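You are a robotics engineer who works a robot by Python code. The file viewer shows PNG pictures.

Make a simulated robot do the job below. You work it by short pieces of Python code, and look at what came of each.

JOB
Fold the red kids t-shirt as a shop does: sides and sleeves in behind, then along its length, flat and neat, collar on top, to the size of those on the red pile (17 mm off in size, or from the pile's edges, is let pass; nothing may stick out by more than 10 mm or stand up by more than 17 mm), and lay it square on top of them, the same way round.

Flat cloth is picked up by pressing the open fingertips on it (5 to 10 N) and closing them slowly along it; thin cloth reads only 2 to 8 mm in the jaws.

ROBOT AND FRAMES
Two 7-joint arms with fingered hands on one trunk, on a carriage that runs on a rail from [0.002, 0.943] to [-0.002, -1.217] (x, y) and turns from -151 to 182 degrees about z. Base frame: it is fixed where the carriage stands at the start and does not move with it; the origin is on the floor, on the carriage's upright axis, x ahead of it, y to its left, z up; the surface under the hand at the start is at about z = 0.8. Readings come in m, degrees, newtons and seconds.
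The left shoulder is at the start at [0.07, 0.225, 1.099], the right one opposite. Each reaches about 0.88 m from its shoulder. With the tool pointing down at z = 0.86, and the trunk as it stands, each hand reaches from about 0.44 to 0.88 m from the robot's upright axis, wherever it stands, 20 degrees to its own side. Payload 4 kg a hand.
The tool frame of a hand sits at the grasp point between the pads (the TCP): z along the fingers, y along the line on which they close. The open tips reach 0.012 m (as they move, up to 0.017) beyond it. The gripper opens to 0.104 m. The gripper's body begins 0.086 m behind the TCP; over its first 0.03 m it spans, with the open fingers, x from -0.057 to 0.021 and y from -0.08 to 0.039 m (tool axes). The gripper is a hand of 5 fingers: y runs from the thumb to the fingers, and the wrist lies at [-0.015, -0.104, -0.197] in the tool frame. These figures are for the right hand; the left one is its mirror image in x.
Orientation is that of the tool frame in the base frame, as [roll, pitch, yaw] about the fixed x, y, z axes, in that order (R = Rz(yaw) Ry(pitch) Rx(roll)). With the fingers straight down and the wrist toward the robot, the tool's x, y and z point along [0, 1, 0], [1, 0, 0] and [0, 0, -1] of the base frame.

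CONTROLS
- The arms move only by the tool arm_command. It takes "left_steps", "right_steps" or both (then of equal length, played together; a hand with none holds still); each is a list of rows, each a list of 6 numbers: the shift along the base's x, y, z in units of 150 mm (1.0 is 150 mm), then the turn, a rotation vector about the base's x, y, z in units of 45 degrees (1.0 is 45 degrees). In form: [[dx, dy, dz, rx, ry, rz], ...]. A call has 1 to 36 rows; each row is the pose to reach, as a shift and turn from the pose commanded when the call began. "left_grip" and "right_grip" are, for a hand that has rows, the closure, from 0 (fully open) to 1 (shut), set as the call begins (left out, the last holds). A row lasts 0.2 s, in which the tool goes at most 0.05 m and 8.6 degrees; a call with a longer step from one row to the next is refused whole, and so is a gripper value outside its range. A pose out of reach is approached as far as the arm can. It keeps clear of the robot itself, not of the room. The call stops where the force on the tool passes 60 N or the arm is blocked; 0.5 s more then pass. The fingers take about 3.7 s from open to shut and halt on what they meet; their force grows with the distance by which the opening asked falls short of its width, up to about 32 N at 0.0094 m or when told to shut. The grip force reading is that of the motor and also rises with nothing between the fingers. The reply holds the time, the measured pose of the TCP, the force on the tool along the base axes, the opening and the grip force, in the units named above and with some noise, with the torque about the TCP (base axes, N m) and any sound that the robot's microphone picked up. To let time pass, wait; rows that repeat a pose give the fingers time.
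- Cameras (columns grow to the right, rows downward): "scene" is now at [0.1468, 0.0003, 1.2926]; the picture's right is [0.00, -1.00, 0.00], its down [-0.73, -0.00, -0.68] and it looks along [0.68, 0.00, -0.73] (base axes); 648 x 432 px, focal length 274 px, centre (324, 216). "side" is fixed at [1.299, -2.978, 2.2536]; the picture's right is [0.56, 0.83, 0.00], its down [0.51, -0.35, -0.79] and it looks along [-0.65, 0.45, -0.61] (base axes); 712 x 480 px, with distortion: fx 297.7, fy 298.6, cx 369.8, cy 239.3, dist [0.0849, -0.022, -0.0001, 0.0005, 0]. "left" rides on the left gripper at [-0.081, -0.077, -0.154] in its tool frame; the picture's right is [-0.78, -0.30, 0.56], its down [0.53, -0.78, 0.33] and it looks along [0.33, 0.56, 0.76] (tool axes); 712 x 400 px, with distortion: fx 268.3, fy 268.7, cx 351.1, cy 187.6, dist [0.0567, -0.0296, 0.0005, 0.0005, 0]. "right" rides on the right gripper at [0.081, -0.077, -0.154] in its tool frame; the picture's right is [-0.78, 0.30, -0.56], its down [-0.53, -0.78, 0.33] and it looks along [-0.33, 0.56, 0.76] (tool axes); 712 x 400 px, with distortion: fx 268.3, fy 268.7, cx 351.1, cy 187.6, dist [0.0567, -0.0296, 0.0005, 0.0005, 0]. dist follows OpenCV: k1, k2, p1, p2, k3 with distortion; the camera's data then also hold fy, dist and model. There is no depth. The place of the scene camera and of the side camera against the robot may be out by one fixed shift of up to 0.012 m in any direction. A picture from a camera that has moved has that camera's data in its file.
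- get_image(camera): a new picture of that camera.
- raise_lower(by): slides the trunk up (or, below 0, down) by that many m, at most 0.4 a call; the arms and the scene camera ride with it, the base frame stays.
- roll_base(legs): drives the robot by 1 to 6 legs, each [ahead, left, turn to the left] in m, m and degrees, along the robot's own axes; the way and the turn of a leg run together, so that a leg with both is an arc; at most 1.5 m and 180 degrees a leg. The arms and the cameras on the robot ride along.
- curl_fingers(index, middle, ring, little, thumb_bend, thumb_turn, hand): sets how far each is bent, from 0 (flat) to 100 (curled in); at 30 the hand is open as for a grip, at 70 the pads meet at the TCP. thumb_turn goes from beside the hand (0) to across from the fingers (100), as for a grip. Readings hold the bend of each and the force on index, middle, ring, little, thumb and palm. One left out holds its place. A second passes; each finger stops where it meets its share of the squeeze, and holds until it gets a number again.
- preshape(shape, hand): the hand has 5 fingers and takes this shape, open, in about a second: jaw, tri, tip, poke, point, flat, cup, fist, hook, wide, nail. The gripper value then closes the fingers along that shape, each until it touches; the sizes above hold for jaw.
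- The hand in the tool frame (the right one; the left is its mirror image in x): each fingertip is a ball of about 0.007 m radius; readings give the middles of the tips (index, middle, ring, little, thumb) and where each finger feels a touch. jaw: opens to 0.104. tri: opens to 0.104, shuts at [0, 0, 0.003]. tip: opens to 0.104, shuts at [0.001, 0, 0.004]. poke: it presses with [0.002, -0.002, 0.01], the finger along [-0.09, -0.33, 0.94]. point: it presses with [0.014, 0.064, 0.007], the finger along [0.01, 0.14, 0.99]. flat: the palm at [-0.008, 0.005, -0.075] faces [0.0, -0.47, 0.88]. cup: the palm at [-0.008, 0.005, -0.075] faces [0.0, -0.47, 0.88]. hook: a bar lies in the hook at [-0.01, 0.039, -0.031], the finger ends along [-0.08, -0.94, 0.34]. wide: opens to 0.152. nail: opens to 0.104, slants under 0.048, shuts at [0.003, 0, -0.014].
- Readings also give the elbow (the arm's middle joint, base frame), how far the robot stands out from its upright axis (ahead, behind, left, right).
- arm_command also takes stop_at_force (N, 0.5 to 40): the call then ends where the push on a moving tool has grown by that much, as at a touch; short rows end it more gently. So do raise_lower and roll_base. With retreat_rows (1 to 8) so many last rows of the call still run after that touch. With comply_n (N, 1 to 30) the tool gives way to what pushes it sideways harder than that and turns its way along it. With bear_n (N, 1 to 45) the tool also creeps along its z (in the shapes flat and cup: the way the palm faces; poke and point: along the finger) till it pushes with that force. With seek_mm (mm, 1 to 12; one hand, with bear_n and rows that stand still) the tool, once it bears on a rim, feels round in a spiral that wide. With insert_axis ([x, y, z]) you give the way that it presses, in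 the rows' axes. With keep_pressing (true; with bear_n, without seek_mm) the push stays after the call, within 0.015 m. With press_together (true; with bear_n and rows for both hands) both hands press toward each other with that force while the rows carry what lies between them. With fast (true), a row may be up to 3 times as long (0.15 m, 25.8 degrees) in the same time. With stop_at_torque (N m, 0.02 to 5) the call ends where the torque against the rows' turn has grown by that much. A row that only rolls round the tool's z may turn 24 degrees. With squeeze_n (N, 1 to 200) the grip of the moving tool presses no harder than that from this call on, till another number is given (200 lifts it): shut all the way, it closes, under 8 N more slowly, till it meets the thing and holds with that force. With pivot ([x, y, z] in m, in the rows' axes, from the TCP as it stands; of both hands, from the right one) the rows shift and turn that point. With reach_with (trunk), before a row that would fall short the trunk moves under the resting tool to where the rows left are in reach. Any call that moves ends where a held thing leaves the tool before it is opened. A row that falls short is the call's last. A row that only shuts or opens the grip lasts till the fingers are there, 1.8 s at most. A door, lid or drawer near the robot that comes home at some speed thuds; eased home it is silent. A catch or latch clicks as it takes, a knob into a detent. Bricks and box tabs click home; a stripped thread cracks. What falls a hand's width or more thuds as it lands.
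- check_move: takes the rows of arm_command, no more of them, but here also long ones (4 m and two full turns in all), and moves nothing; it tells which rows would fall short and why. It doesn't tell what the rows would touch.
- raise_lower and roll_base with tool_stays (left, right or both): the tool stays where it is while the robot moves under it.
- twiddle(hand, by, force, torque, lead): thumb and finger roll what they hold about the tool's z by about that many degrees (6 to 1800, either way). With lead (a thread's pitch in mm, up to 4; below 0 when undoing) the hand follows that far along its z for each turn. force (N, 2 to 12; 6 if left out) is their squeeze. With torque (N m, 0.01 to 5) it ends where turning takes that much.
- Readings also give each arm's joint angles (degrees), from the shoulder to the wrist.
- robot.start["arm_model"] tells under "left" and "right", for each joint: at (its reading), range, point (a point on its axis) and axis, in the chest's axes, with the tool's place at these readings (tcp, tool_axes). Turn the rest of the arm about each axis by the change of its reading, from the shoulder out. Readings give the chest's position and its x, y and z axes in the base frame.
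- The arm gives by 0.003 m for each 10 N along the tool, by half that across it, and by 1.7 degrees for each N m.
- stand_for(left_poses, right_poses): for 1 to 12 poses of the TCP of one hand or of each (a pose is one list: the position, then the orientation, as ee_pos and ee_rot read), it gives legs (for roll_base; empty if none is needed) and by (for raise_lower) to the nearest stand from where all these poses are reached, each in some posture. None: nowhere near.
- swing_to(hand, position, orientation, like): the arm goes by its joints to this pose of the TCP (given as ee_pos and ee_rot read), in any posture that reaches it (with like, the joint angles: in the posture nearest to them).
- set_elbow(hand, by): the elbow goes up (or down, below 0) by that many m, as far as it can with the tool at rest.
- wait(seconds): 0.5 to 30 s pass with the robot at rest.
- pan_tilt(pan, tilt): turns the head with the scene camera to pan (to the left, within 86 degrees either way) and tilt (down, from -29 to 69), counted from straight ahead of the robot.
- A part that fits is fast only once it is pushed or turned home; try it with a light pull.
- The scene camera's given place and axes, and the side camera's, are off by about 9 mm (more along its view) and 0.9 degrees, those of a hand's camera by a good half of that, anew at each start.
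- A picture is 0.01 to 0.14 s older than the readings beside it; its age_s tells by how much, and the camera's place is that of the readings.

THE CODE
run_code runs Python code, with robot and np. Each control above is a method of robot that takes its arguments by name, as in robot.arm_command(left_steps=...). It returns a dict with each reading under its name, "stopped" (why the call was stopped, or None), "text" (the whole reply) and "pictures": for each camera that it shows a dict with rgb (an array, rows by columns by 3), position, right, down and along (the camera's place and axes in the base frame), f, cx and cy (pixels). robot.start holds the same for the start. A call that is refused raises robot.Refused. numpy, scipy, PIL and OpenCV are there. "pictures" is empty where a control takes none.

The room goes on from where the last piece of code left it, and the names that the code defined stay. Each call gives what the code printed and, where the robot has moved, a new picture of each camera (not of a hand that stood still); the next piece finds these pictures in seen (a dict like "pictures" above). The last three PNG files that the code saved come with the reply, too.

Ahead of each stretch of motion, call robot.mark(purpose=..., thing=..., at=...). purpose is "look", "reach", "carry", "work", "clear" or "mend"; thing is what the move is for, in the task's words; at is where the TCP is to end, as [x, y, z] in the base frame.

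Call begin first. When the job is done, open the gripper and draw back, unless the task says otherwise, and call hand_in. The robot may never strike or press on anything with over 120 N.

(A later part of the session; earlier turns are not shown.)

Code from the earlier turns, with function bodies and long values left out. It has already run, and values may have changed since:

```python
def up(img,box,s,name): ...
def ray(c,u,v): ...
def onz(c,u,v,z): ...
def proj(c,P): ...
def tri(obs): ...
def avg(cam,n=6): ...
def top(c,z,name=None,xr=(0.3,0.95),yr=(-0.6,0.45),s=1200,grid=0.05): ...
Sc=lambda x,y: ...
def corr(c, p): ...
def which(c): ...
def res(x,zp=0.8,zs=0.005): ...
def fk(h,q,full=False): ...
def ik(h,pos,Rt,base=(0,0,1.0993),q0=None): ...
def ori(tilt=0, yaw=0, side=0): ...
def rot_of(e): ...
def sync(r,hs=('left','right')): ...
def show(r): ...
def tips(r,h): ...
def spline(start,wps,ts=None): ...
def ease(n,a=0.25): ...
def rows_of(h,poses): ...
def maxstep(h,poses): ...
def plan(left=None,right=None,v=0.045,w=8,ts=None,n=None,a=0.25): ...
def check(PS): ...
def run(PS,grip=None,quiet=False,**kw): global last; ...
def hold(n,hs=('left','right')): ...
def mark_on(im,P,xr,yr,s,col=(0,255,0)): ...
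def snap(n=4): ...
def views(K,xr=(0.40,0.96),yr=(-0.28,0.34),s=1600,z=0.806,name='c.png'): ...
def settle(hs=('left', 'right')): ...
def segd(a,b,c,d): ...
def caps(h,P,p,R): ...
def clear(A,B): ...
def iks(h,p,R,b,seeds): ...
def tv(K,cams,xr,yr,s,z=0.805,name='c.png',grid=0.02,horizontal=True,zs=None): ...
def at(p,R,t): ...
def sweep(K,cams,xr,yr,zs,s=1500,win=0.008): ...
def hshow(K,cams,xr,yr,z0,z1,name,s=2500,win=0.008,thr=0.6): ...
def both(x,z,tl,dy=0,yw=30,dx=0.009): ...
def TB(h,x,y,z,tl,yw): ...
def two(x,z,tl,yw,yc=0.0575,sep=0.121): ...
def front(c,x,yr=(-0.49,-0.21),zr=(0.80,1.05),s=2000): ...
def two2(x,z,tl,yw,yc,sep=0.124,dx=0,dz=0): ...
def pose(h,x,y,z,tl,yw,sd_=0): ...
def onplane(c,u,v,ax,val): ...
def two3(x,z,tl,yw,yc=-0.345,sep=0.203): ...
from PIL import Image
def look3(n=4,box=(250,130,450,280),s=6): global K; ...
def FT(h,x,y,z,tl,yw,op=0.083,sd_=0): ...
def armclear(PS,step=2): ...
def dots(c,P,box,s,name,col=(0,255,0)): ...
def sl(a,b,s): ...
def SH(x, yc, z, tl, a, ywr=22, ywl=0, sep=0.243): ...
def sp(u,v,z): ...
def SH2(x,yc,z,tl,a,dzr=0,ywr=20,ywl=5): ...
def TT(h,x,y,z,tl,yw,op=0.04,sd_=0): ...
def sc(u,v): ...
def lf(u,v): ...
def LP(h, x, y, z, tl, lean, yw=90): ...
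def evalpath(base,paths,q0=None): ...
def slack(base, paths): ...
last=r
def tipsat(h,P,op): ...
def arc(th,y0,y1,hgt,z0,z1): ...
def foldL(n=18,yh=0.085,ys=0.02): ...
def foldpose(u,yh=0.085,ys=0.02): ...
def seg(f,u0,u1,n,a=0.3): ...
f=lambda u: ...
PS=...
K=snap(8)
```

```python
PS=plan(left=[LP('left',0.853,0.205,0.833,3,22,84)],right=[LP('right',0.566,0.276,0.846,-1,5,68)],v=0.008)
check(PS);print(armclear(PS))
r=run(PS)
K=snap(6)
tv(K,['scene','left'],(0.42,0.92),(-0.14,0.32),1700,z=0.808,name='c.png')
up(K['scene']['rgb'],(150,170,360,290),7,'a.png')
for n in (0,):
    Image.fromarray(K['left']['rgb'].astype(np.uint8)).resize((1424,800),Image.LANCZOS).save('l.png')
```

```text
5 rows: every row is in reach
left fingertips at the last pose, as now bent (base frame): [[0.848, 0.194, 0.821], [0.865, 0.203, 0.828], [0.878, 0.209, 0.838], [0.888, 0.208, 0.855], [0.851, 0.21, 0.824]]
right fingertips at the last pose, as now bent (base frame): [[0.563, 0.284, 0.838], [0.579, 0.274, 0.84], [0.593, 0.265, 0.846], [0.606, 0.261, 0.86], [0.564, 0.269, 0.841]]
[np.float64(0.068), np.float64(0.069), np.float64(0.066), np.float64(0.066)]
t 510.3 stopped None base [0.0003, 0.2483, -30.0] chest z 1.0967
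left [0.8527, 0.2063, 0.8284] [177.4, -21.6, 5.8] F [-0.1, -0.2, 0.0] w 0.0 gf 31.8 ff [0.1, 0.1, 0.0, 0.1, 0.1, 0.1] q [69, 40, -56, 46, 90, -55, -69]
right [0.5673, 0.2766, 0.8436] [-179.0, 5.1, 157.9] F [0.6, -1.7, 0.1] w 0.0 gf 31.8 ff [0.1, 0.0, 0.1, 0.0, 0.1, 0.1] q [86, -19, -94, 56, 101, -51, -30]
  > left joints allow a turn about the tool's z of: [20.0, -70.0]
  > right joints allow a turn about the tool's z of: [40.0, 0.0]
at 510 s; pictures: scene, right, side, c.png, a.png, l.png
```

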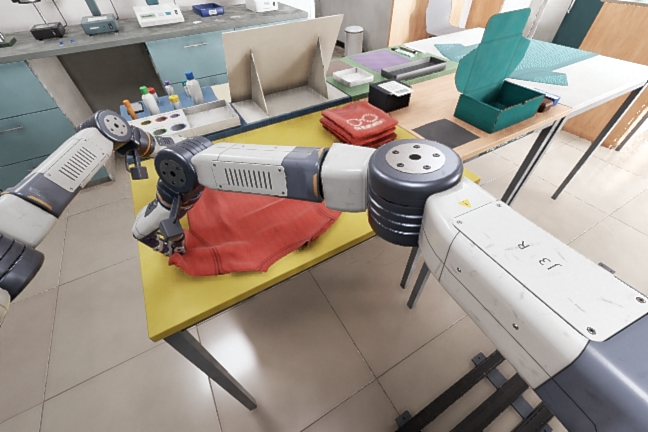

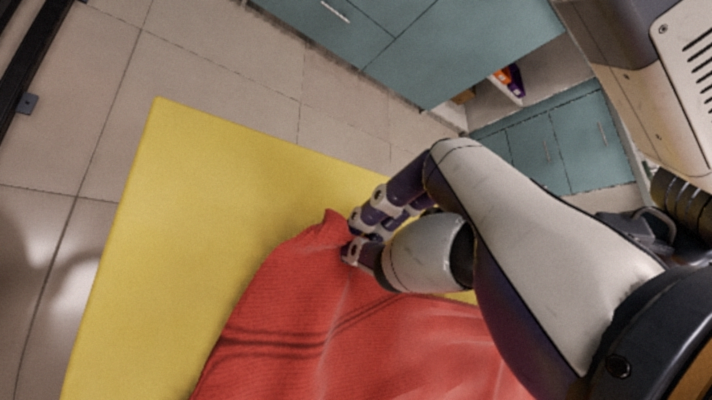

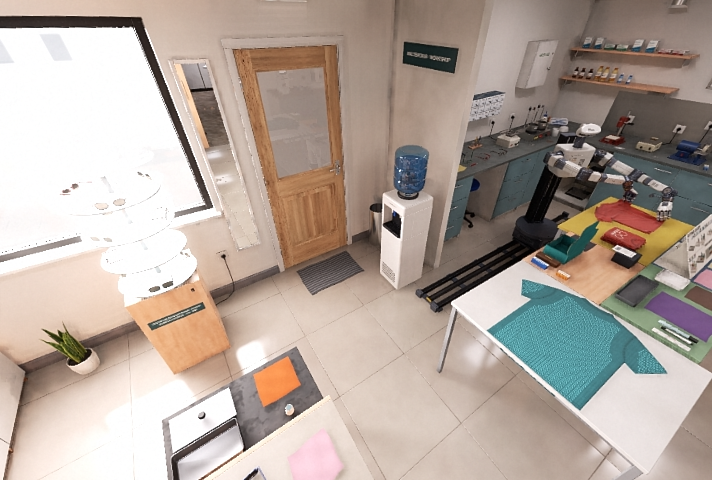

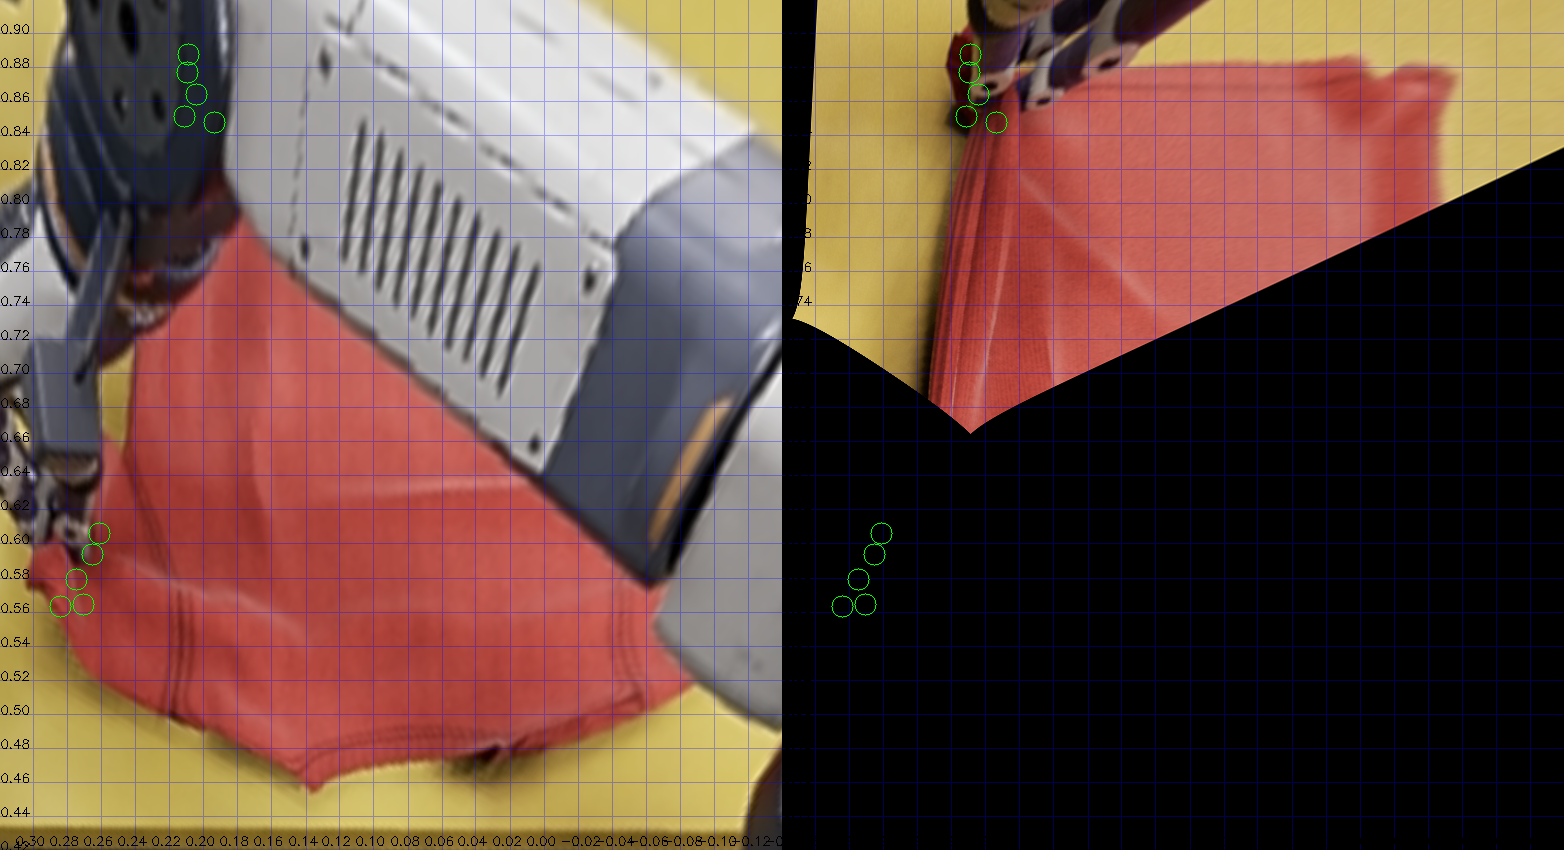

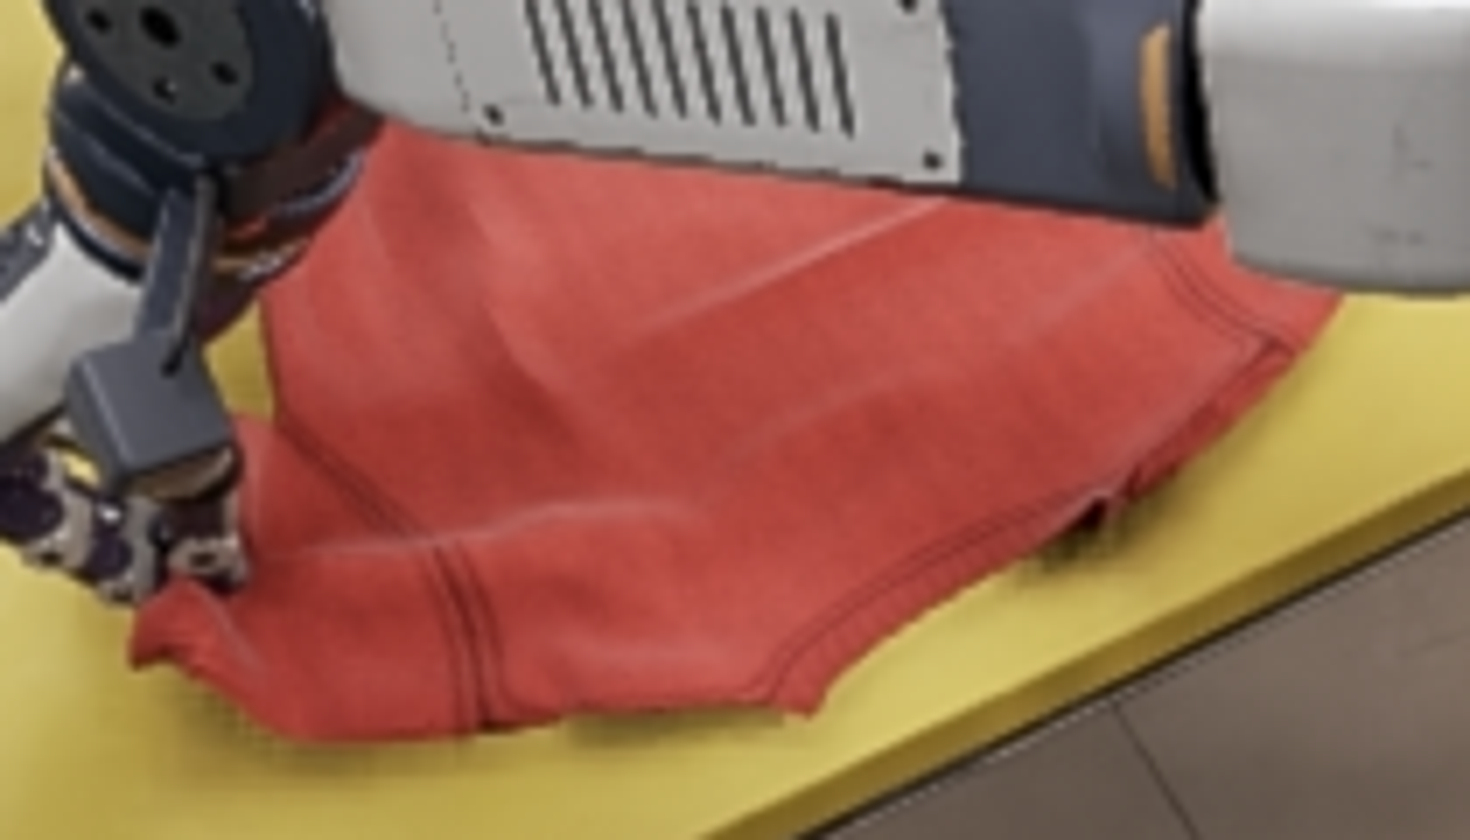

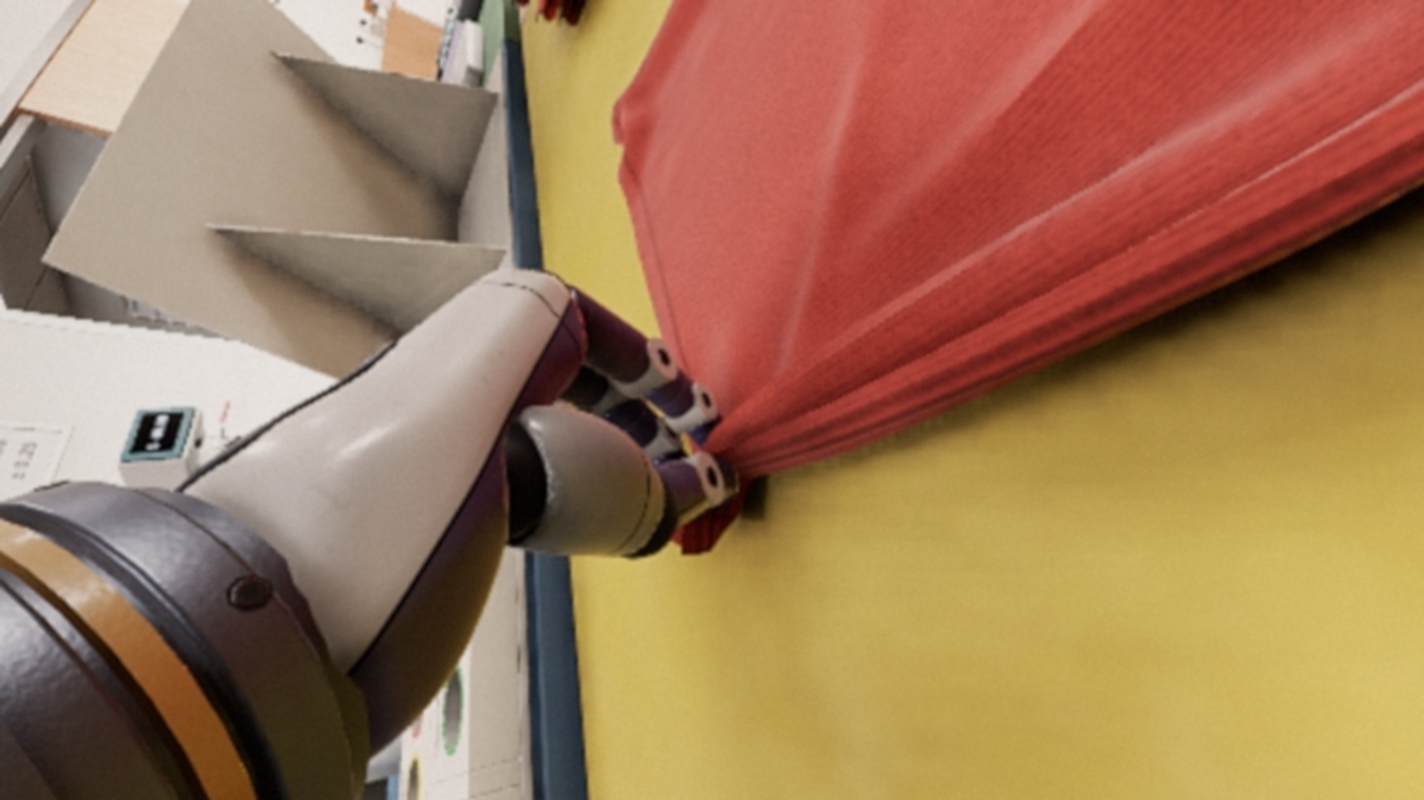

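```python
PS=plan(left=[LP('left',0.853,0.222,0.834,3,22,84),LP('left',0.850,0.245,0.838,6,22,84)],n=9)
r=run(PS,grip={'left':0.56})
PS=plan(left=[LP('left',0.835,0.262,0.86,8,20,84)],right=[LP('right',0.566,0.255,0.879,1,6,71),LP('right',0.566,0.215,0.906,4,8,76)],v=0.016)
print(armclear(PS))
r=run(PS)
look3(5,(140,120,380,290),6)
tv(K,['scene','right','left'],(0.42,0.92),(-0.08,0.30),1400,z=0.807,name='c.png')
```

```text
t 512.7 stopped None base [0.0003, 0.2483, -30.0] chest z 1.0967
left [0.85, 0.2455, 0.8336] [174.4, -21.6, 5.9] F [0.1, -0.3, 0.1] w 0.0462 gf 0.0 ff [0.0, 0.1, 0.0, 0.0, 0.0, 0.0] q [65, 45, -52, 49, 94, -56, -74]
right [0.5673, 0.2762, 0.8439] [-179.1, 5.1, 157.9] F [0.4, -1.6, 0.2] w 0.0 gf 31.5 ff [0.0, 0.0, 0.0, 0.0, 0.1, 0.1] q [86, -19, -94, 56, 101, -51, -30]
  > left joints allow a turn about the tool's z of: [20.0, -90.0]
[np.float64(0.075), np.float64(0.082), np.float64(0.096), np.float64(0.112), np.float64(0.112)]
t 514.5 stopped None base [0.0003, 0.2483, -30.0] chest z 1.0975
left [0.835, 0.2629, 0.8557] [172.6, -19.8, 5.5] F [0.1, -0.1, -0.1] w 0.0462 gf 0.0 ff [0.0, 0.0, 0.1, 0.0, 0.0, 0.1] q [64, 50, -50, 54, 97, -59, -72]
right [0.5666, 0.2153, 0.9042] [176.2, 7.8, 165.8] F [0.6, -1.1, 0.1] w 0.0 gf 32.0 ff [0.1, 0.0, 0.0, 0.1, 0.0, 0.0] q [87, -8, -86, 63, 107, -56, -44]
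  > left joints allow a turn about the tool's z of: [30.0, -200.0]
  > right joints allow a turn about the tool's z of: [110.0, -30.0]
at 515 s; pictures: scene, right, left, side, l.png, r.png, c.png
```

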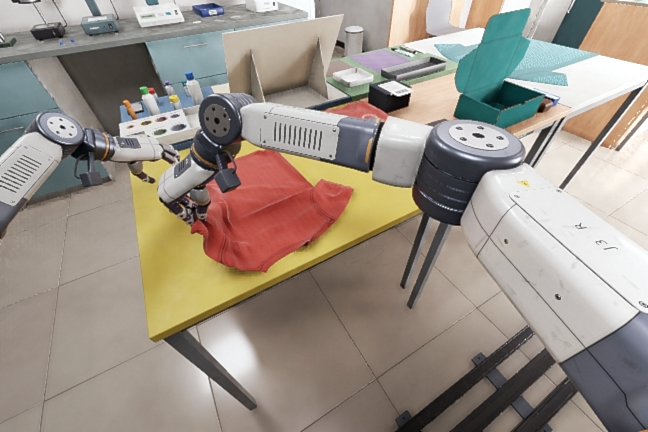

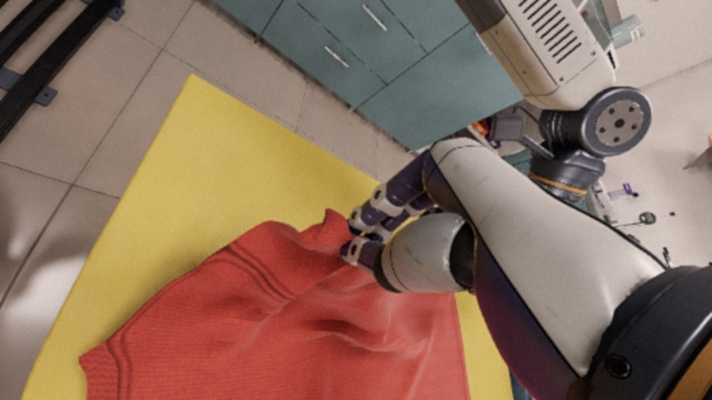

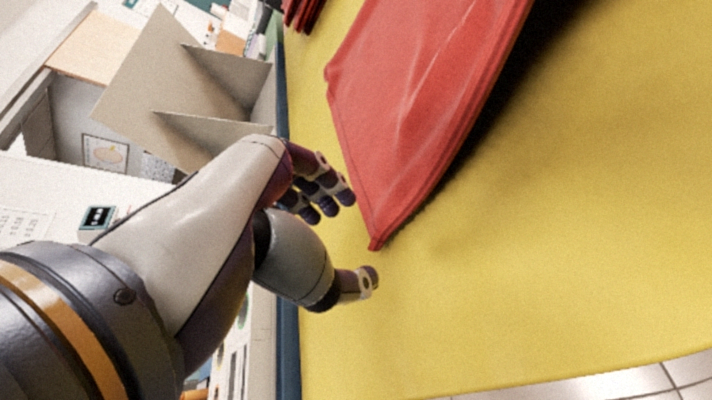

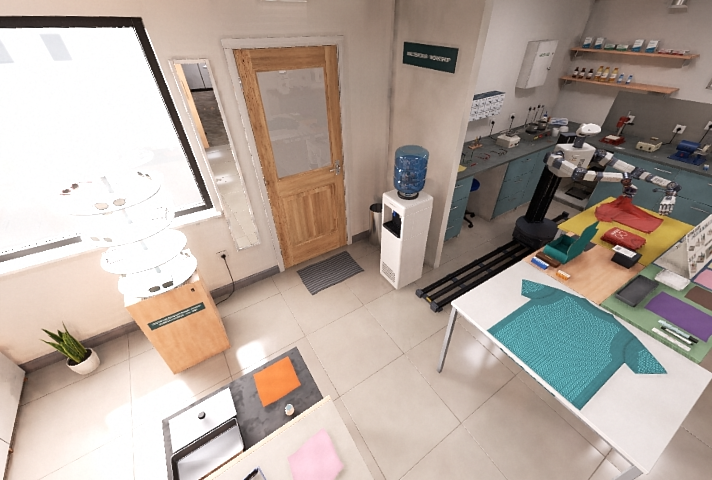

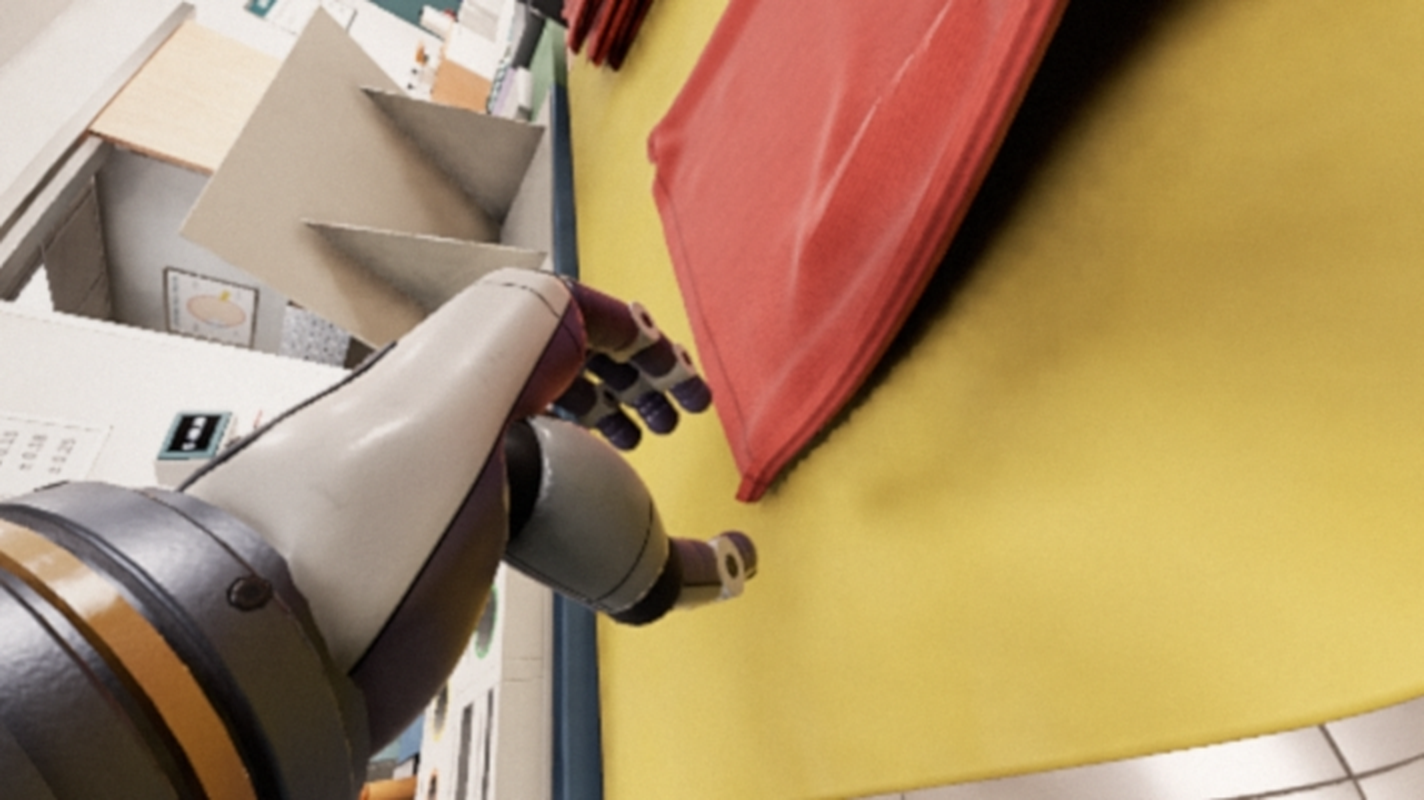

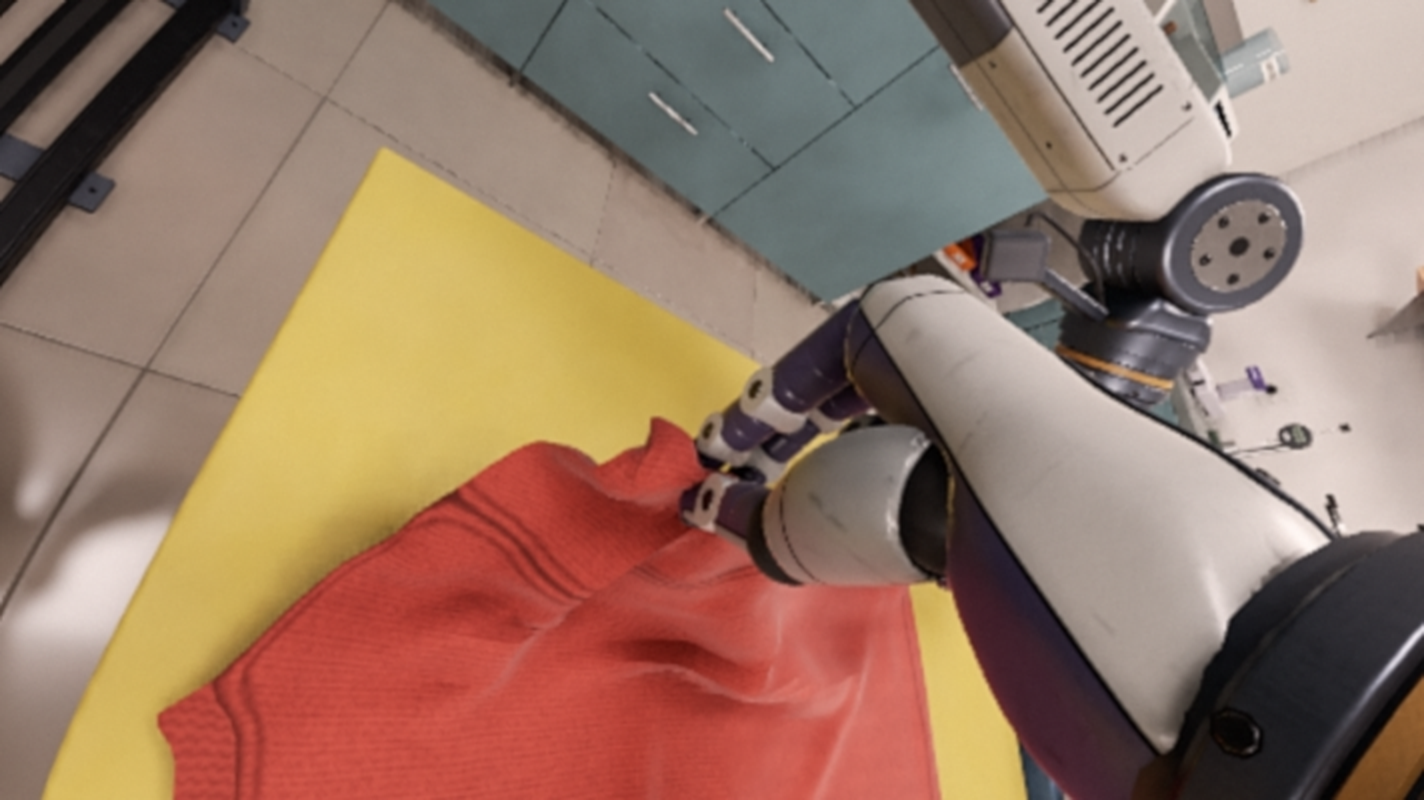

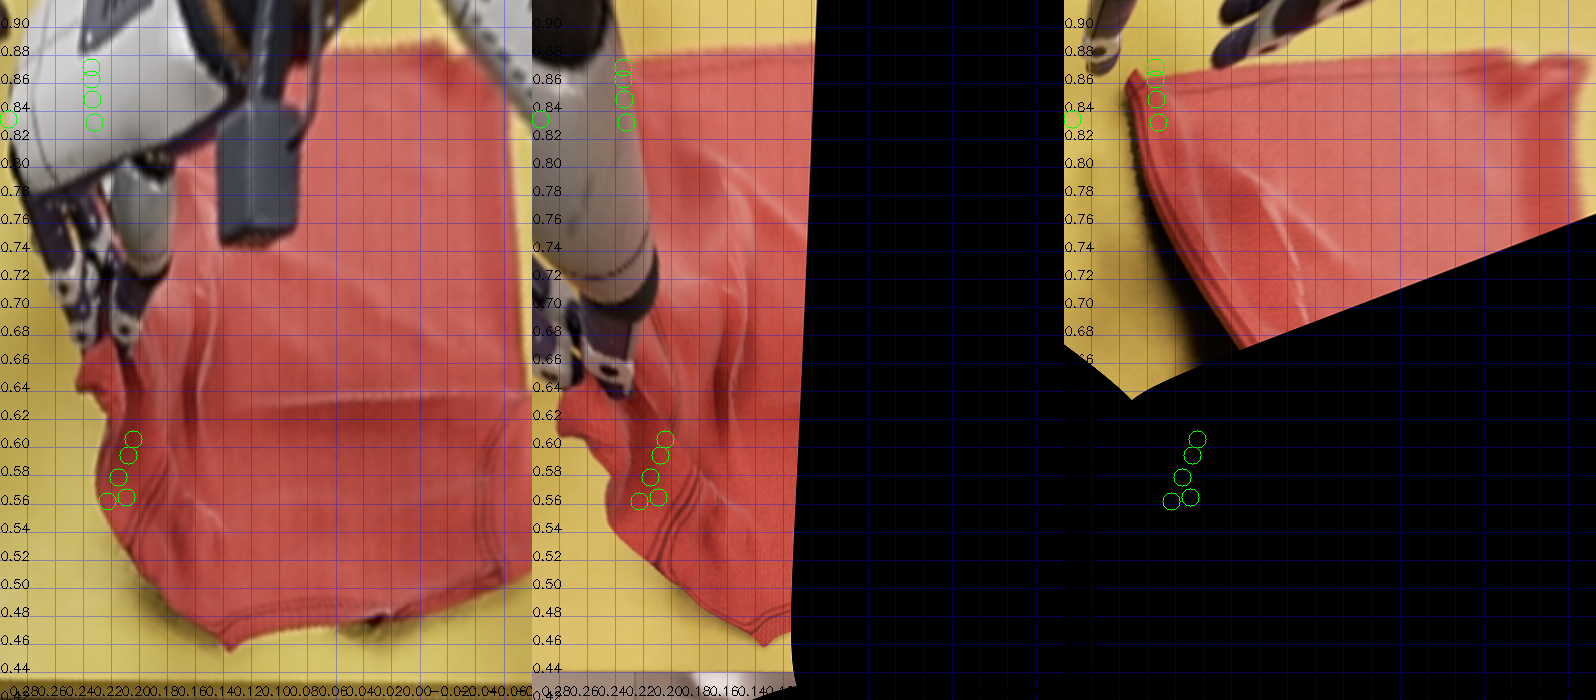

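```python
def TL(h,x,y,z,tl,lean,yw=86,op=0.04): return TT(h,x,y,z,tl,yw,op,-lean)
PS=plan(left=[TL('left',0.775,0.272,0.822,20,10)],right=[LP('right',0.566,0.188,0.916,5,9,79)],v=0.016,w=6)
check(PS);print(armclear(PS))
robot.mark(purpose='reach',thing='left side edge of the red t-shirt near the hem',at=[0.84,0.215,0.825])
r=run(PS,grip={'left':0.615})
look3(5,(140,120,380,290),6)
tv(K,['scene','right','left'],(0.6,0.92),(0.1,0.30),2600,z=0.807,name='c.png')
print(K['left']['position'],np.round(tips(last,'left'),4))
```

```text
6 rows: every row is in reach
left fingertips at the last pose, as now bent (base frame): [[0.769, 0.217, 0.835], [0.786, 0.218, 0.838], [0.802, 0.22, 0.845], [0.814, 0.222, 0.859], [0.775, 0.275, 0.817]]
right fingertips at the last pose, as now bent (base frame): [[0.562, 0.195, 0.909], [0.579, 0.189, 0.911], [0.594, 0.183, 0.918], [0.607, 0.18, 0.933], [0.565, 0.181, 0.91]]
[np.float64(0.112), np.float64(0.116), np.float64(0.123), np.float64(0.125)]
t 516.4 stopped None base [0.0003, 0.2483, -30.0] chest z 1.0968
left [0.7746, 0.2473, 0.83] [160.5, -9.9, 3.7] F [0.1, 0.0, 0.2] w 0.0408 gf 0.1 ff [0.0, 0.1, 0.0, 0.1, 0.0, 0.0] q [54, 53, -45, 61, 114, -60, -77]
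right [0.5672, 0.1881, 0.914] [175.0, 9.0, 169.0] F [0.4, -1.2, 0.0] w 0.0 gf 31.8 ff [0.1, 0.0, 0.0, 0.0, 0.1, 0.0] q [87, -5, -84, 63, 109, -59, -51]
  > left joints allow a turn about the tool's z of: [50.0, -30.0]
  > right joints allow a turn about the tool's z of: [130.0, -30.0]
[0.66458908 0.36794466 0.93751646] [[0.7695 0.2203 0.834 ]
 [0.7866 0.2211 0.8368]
 [0.8021 0.2223 0.8441]
 [0.8136 0.2255 0.8583]
 [0.775  0.2724 0.8178]]
at 516 s; pictures: scene, right, left, side, l.png, r.png, c.png
```

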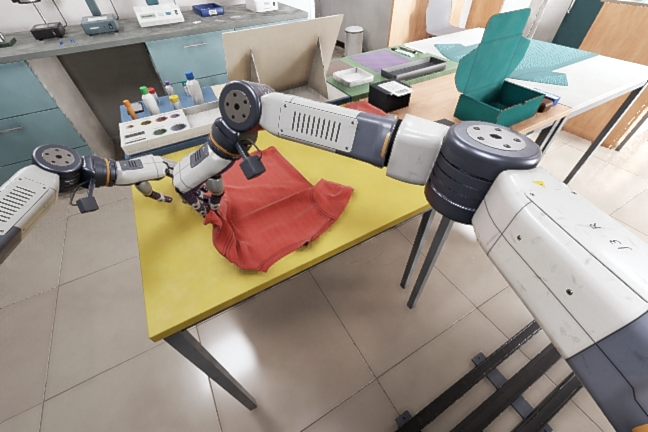

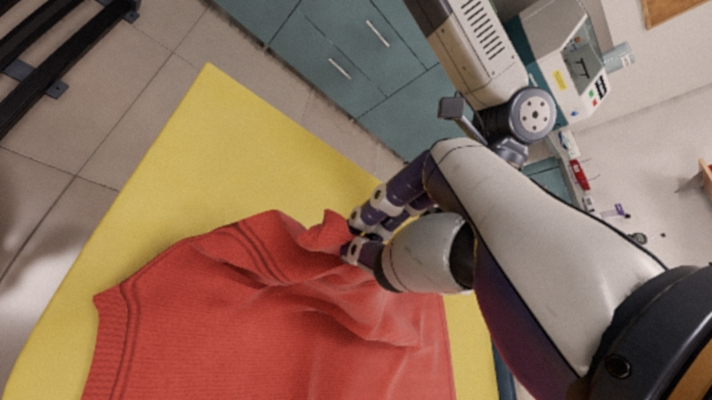

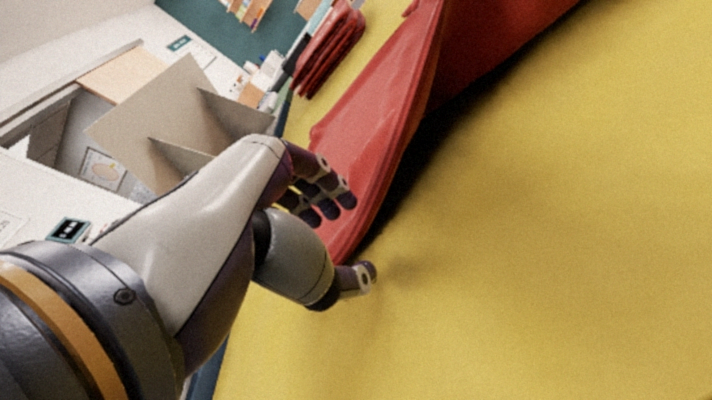

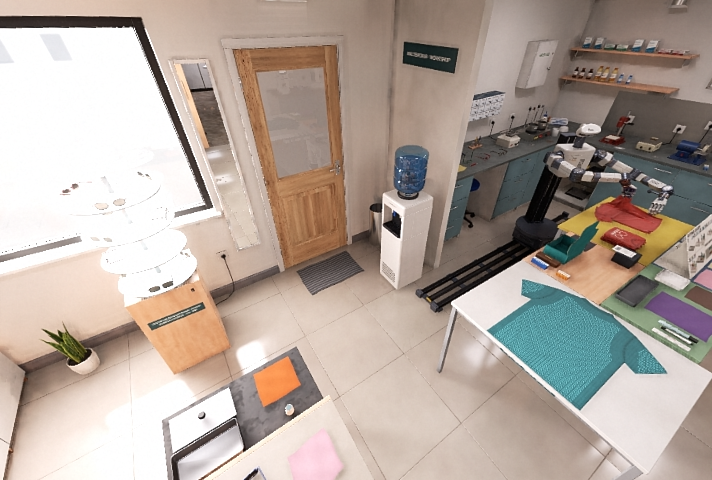

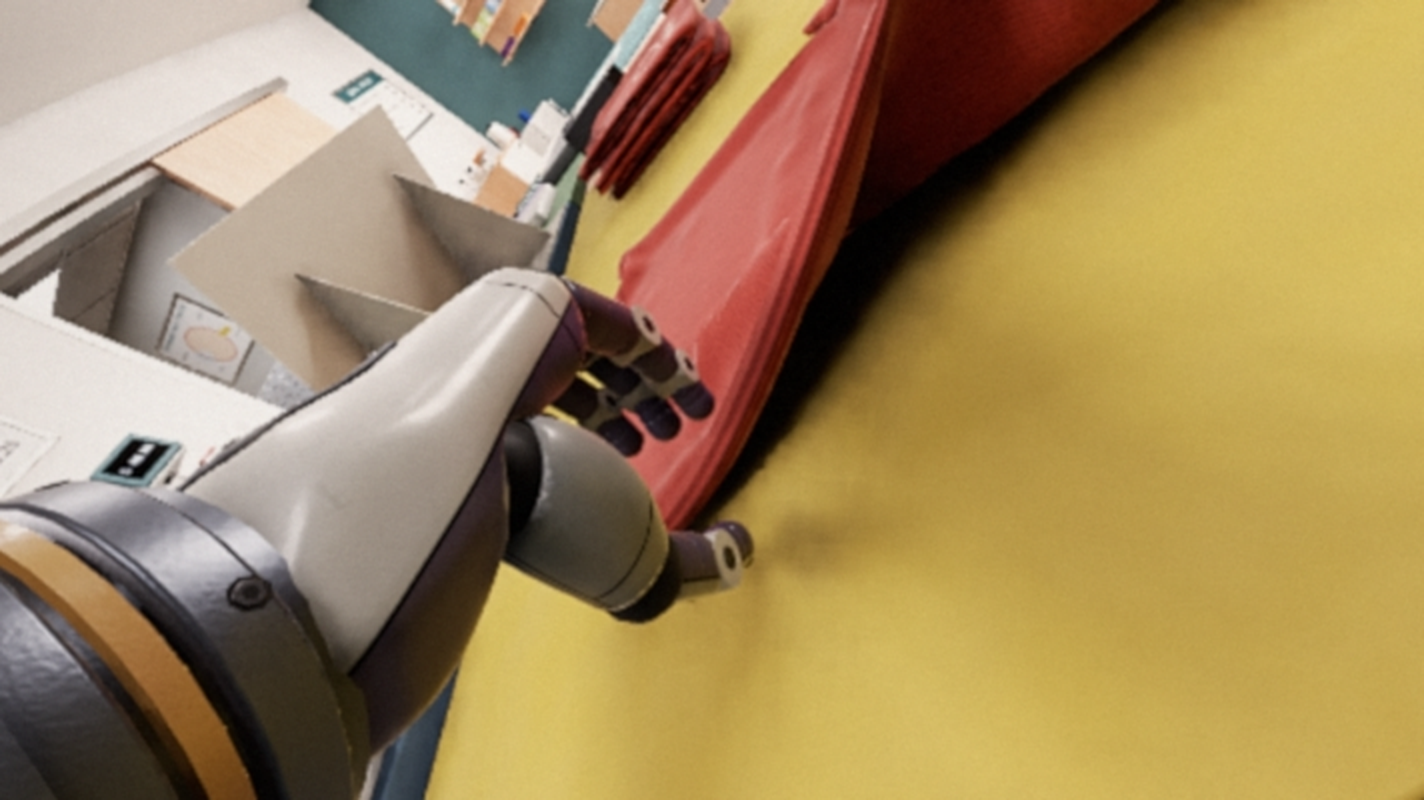

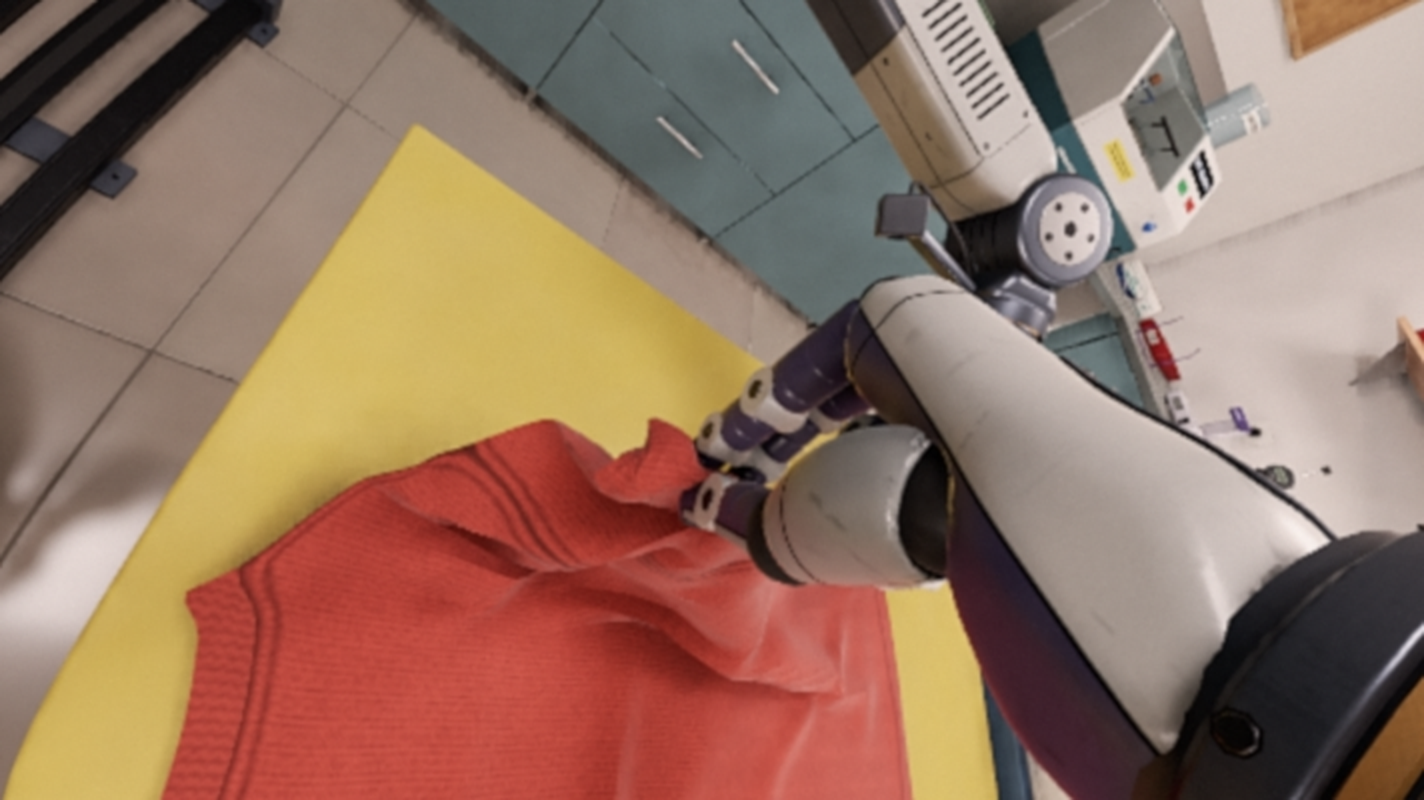

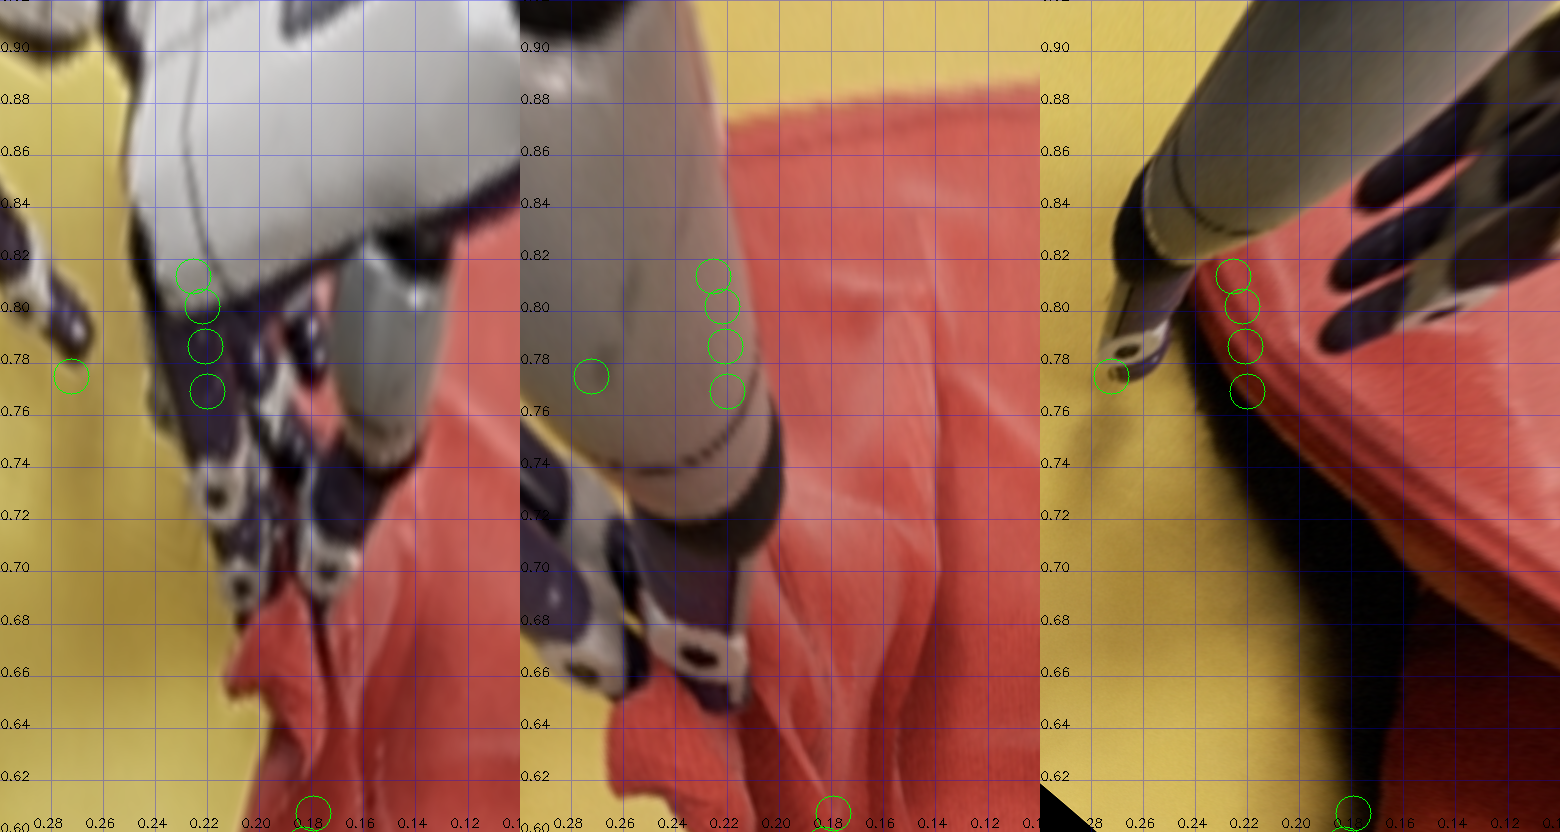

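```python
op=0.056
W=[TL('left',0.750,0.262,0.8175,29,8,op=op),TL('left',0.742,0.236,0.8150,30,8,op=op),TL('left',0.752,0.218,0.8150,30,9,op=op),TL('left',0.79,0.227,0.8150,28,14,op=op),TL('left',0.828,0.232,0.8155,26,19,op=op)]
PS=plan(left=W,v=0.014,w=5)
check(PS);print(armclear(PS))
print(np.round([tipsat('left',p,op)[[0,3]].ravel() for p in PS['left']],3))
```

```text
18 rows: every row is in reach
left fingertips at the last pose, as now bent (base frame): [[0.817, 0.175, 0.834], [0.833, 0.176, 0.84], [0.848, 0.177, 0.849], [0.857, 0.181, 0.864], [0.827, 0.225, 0.814]]
[np.float64(0.125), np.float64(0.127), np.float64(0.121), np.float64(0.11), np.float64(0.088), np.float64(0.087), np.float64(0.102), np.float64(0.114), np.float64(0.121), np.float64(0.123)]
[[0.768 0.211 0.842 0.773 0.279 0.819]
 [0.765 0.211 0.844 0.77  0.279 0.819]
 [0.76  0.21  0.846 0.766 0.277 0.819]
 [0.755 0.207 0.848 0.761 0.273 0.819]
 [0.749 0.204 0.849 0.755 0.268 0.818]
 [0.744 0.199 0.85  0.751 0.263 0.818]
 [0.74  0.19  0.85  0.746 0.254 0.817]
 [0.736 0.177 0.849 0.742 0.241 0.815]
 [0.737 0.164 0.849 0.744 0.228 0.815]
 [0.744 0.155 0.849 0.751 0.218 0.815]
 [0.754 0.156 0.848 0.761 0.22  0.815]
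 [0.766 0.159 0.847 0.774 0.223 0.815]
 [0.778 0.162 0.846 0.788 0.227 0.815]
 [0.79  0.163 0.845 0.8   0.229 0.815]
 [0.801 0.165 0.844 0.811 0.23  0.815]
 [0.809 0.165 0.843 0.819 0.231 0.815]
 [0.814 0.166 0.843 0.825 0.232 0.815]
 [0.817 0.166 0.843 0.828 0.232 0.815]]
at 516 s; pictures: scene, side
```

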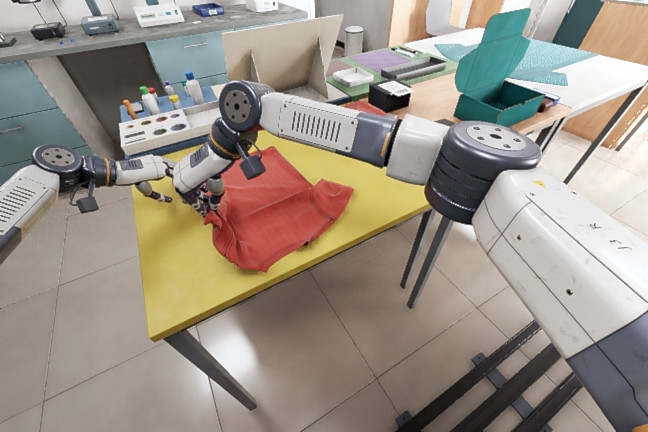

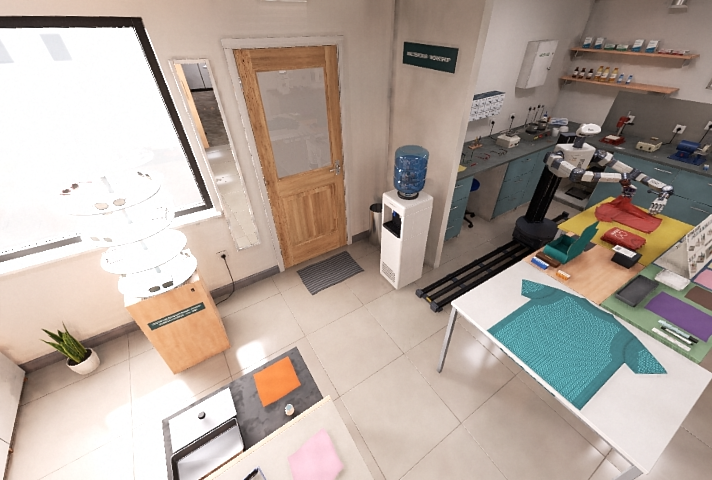

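```python
PS=plan(left=W[:3],v=0.014,w=5)
r=run(PS,grip={'left':1-op/0.104})
look3(3,(120,120,360,290),6)
print(np.round(tips(last,'left'),4))
```

```text
t 519.0 stopped None base [0.0003, 0.2483, -30.0] chest z 1.0968
left [0.7507, 0.1888, 0.8312] [150.6, -9.1, 3.6] F [0.2, -0.1, 0.0] w 0.0549 gf 0.1 ff [0.1, 0.1, 0.1, 0.0, 0.0, 0.1] q [48, 49, -40, 64, 119, -54, -79]
right [0.5672, 0.1881, 0.9141] [175.1, 9.0, 169.0] F [0.5, -1.0, 0.1] w 0.0 gf 32.1 ff [0.1, 0.1, 0.1, 0.0, 0.1, 0.0] q [87, -5, -84, 63, 109, -59, -51]
  > left joints allow a turn about the tool's z of: [70.0, -30.0]
[[0.7452 0.1561 0.8438]
 [0.7606 0.1572 0.8462]
 [0.7771 0.1592 0.8529]
 [0.7898 0.1637 0.8673]
 [0.752  0.2188 0.8114]]
at 519 s; pictures: scene, left, side, a.png, l.png, r.png
```

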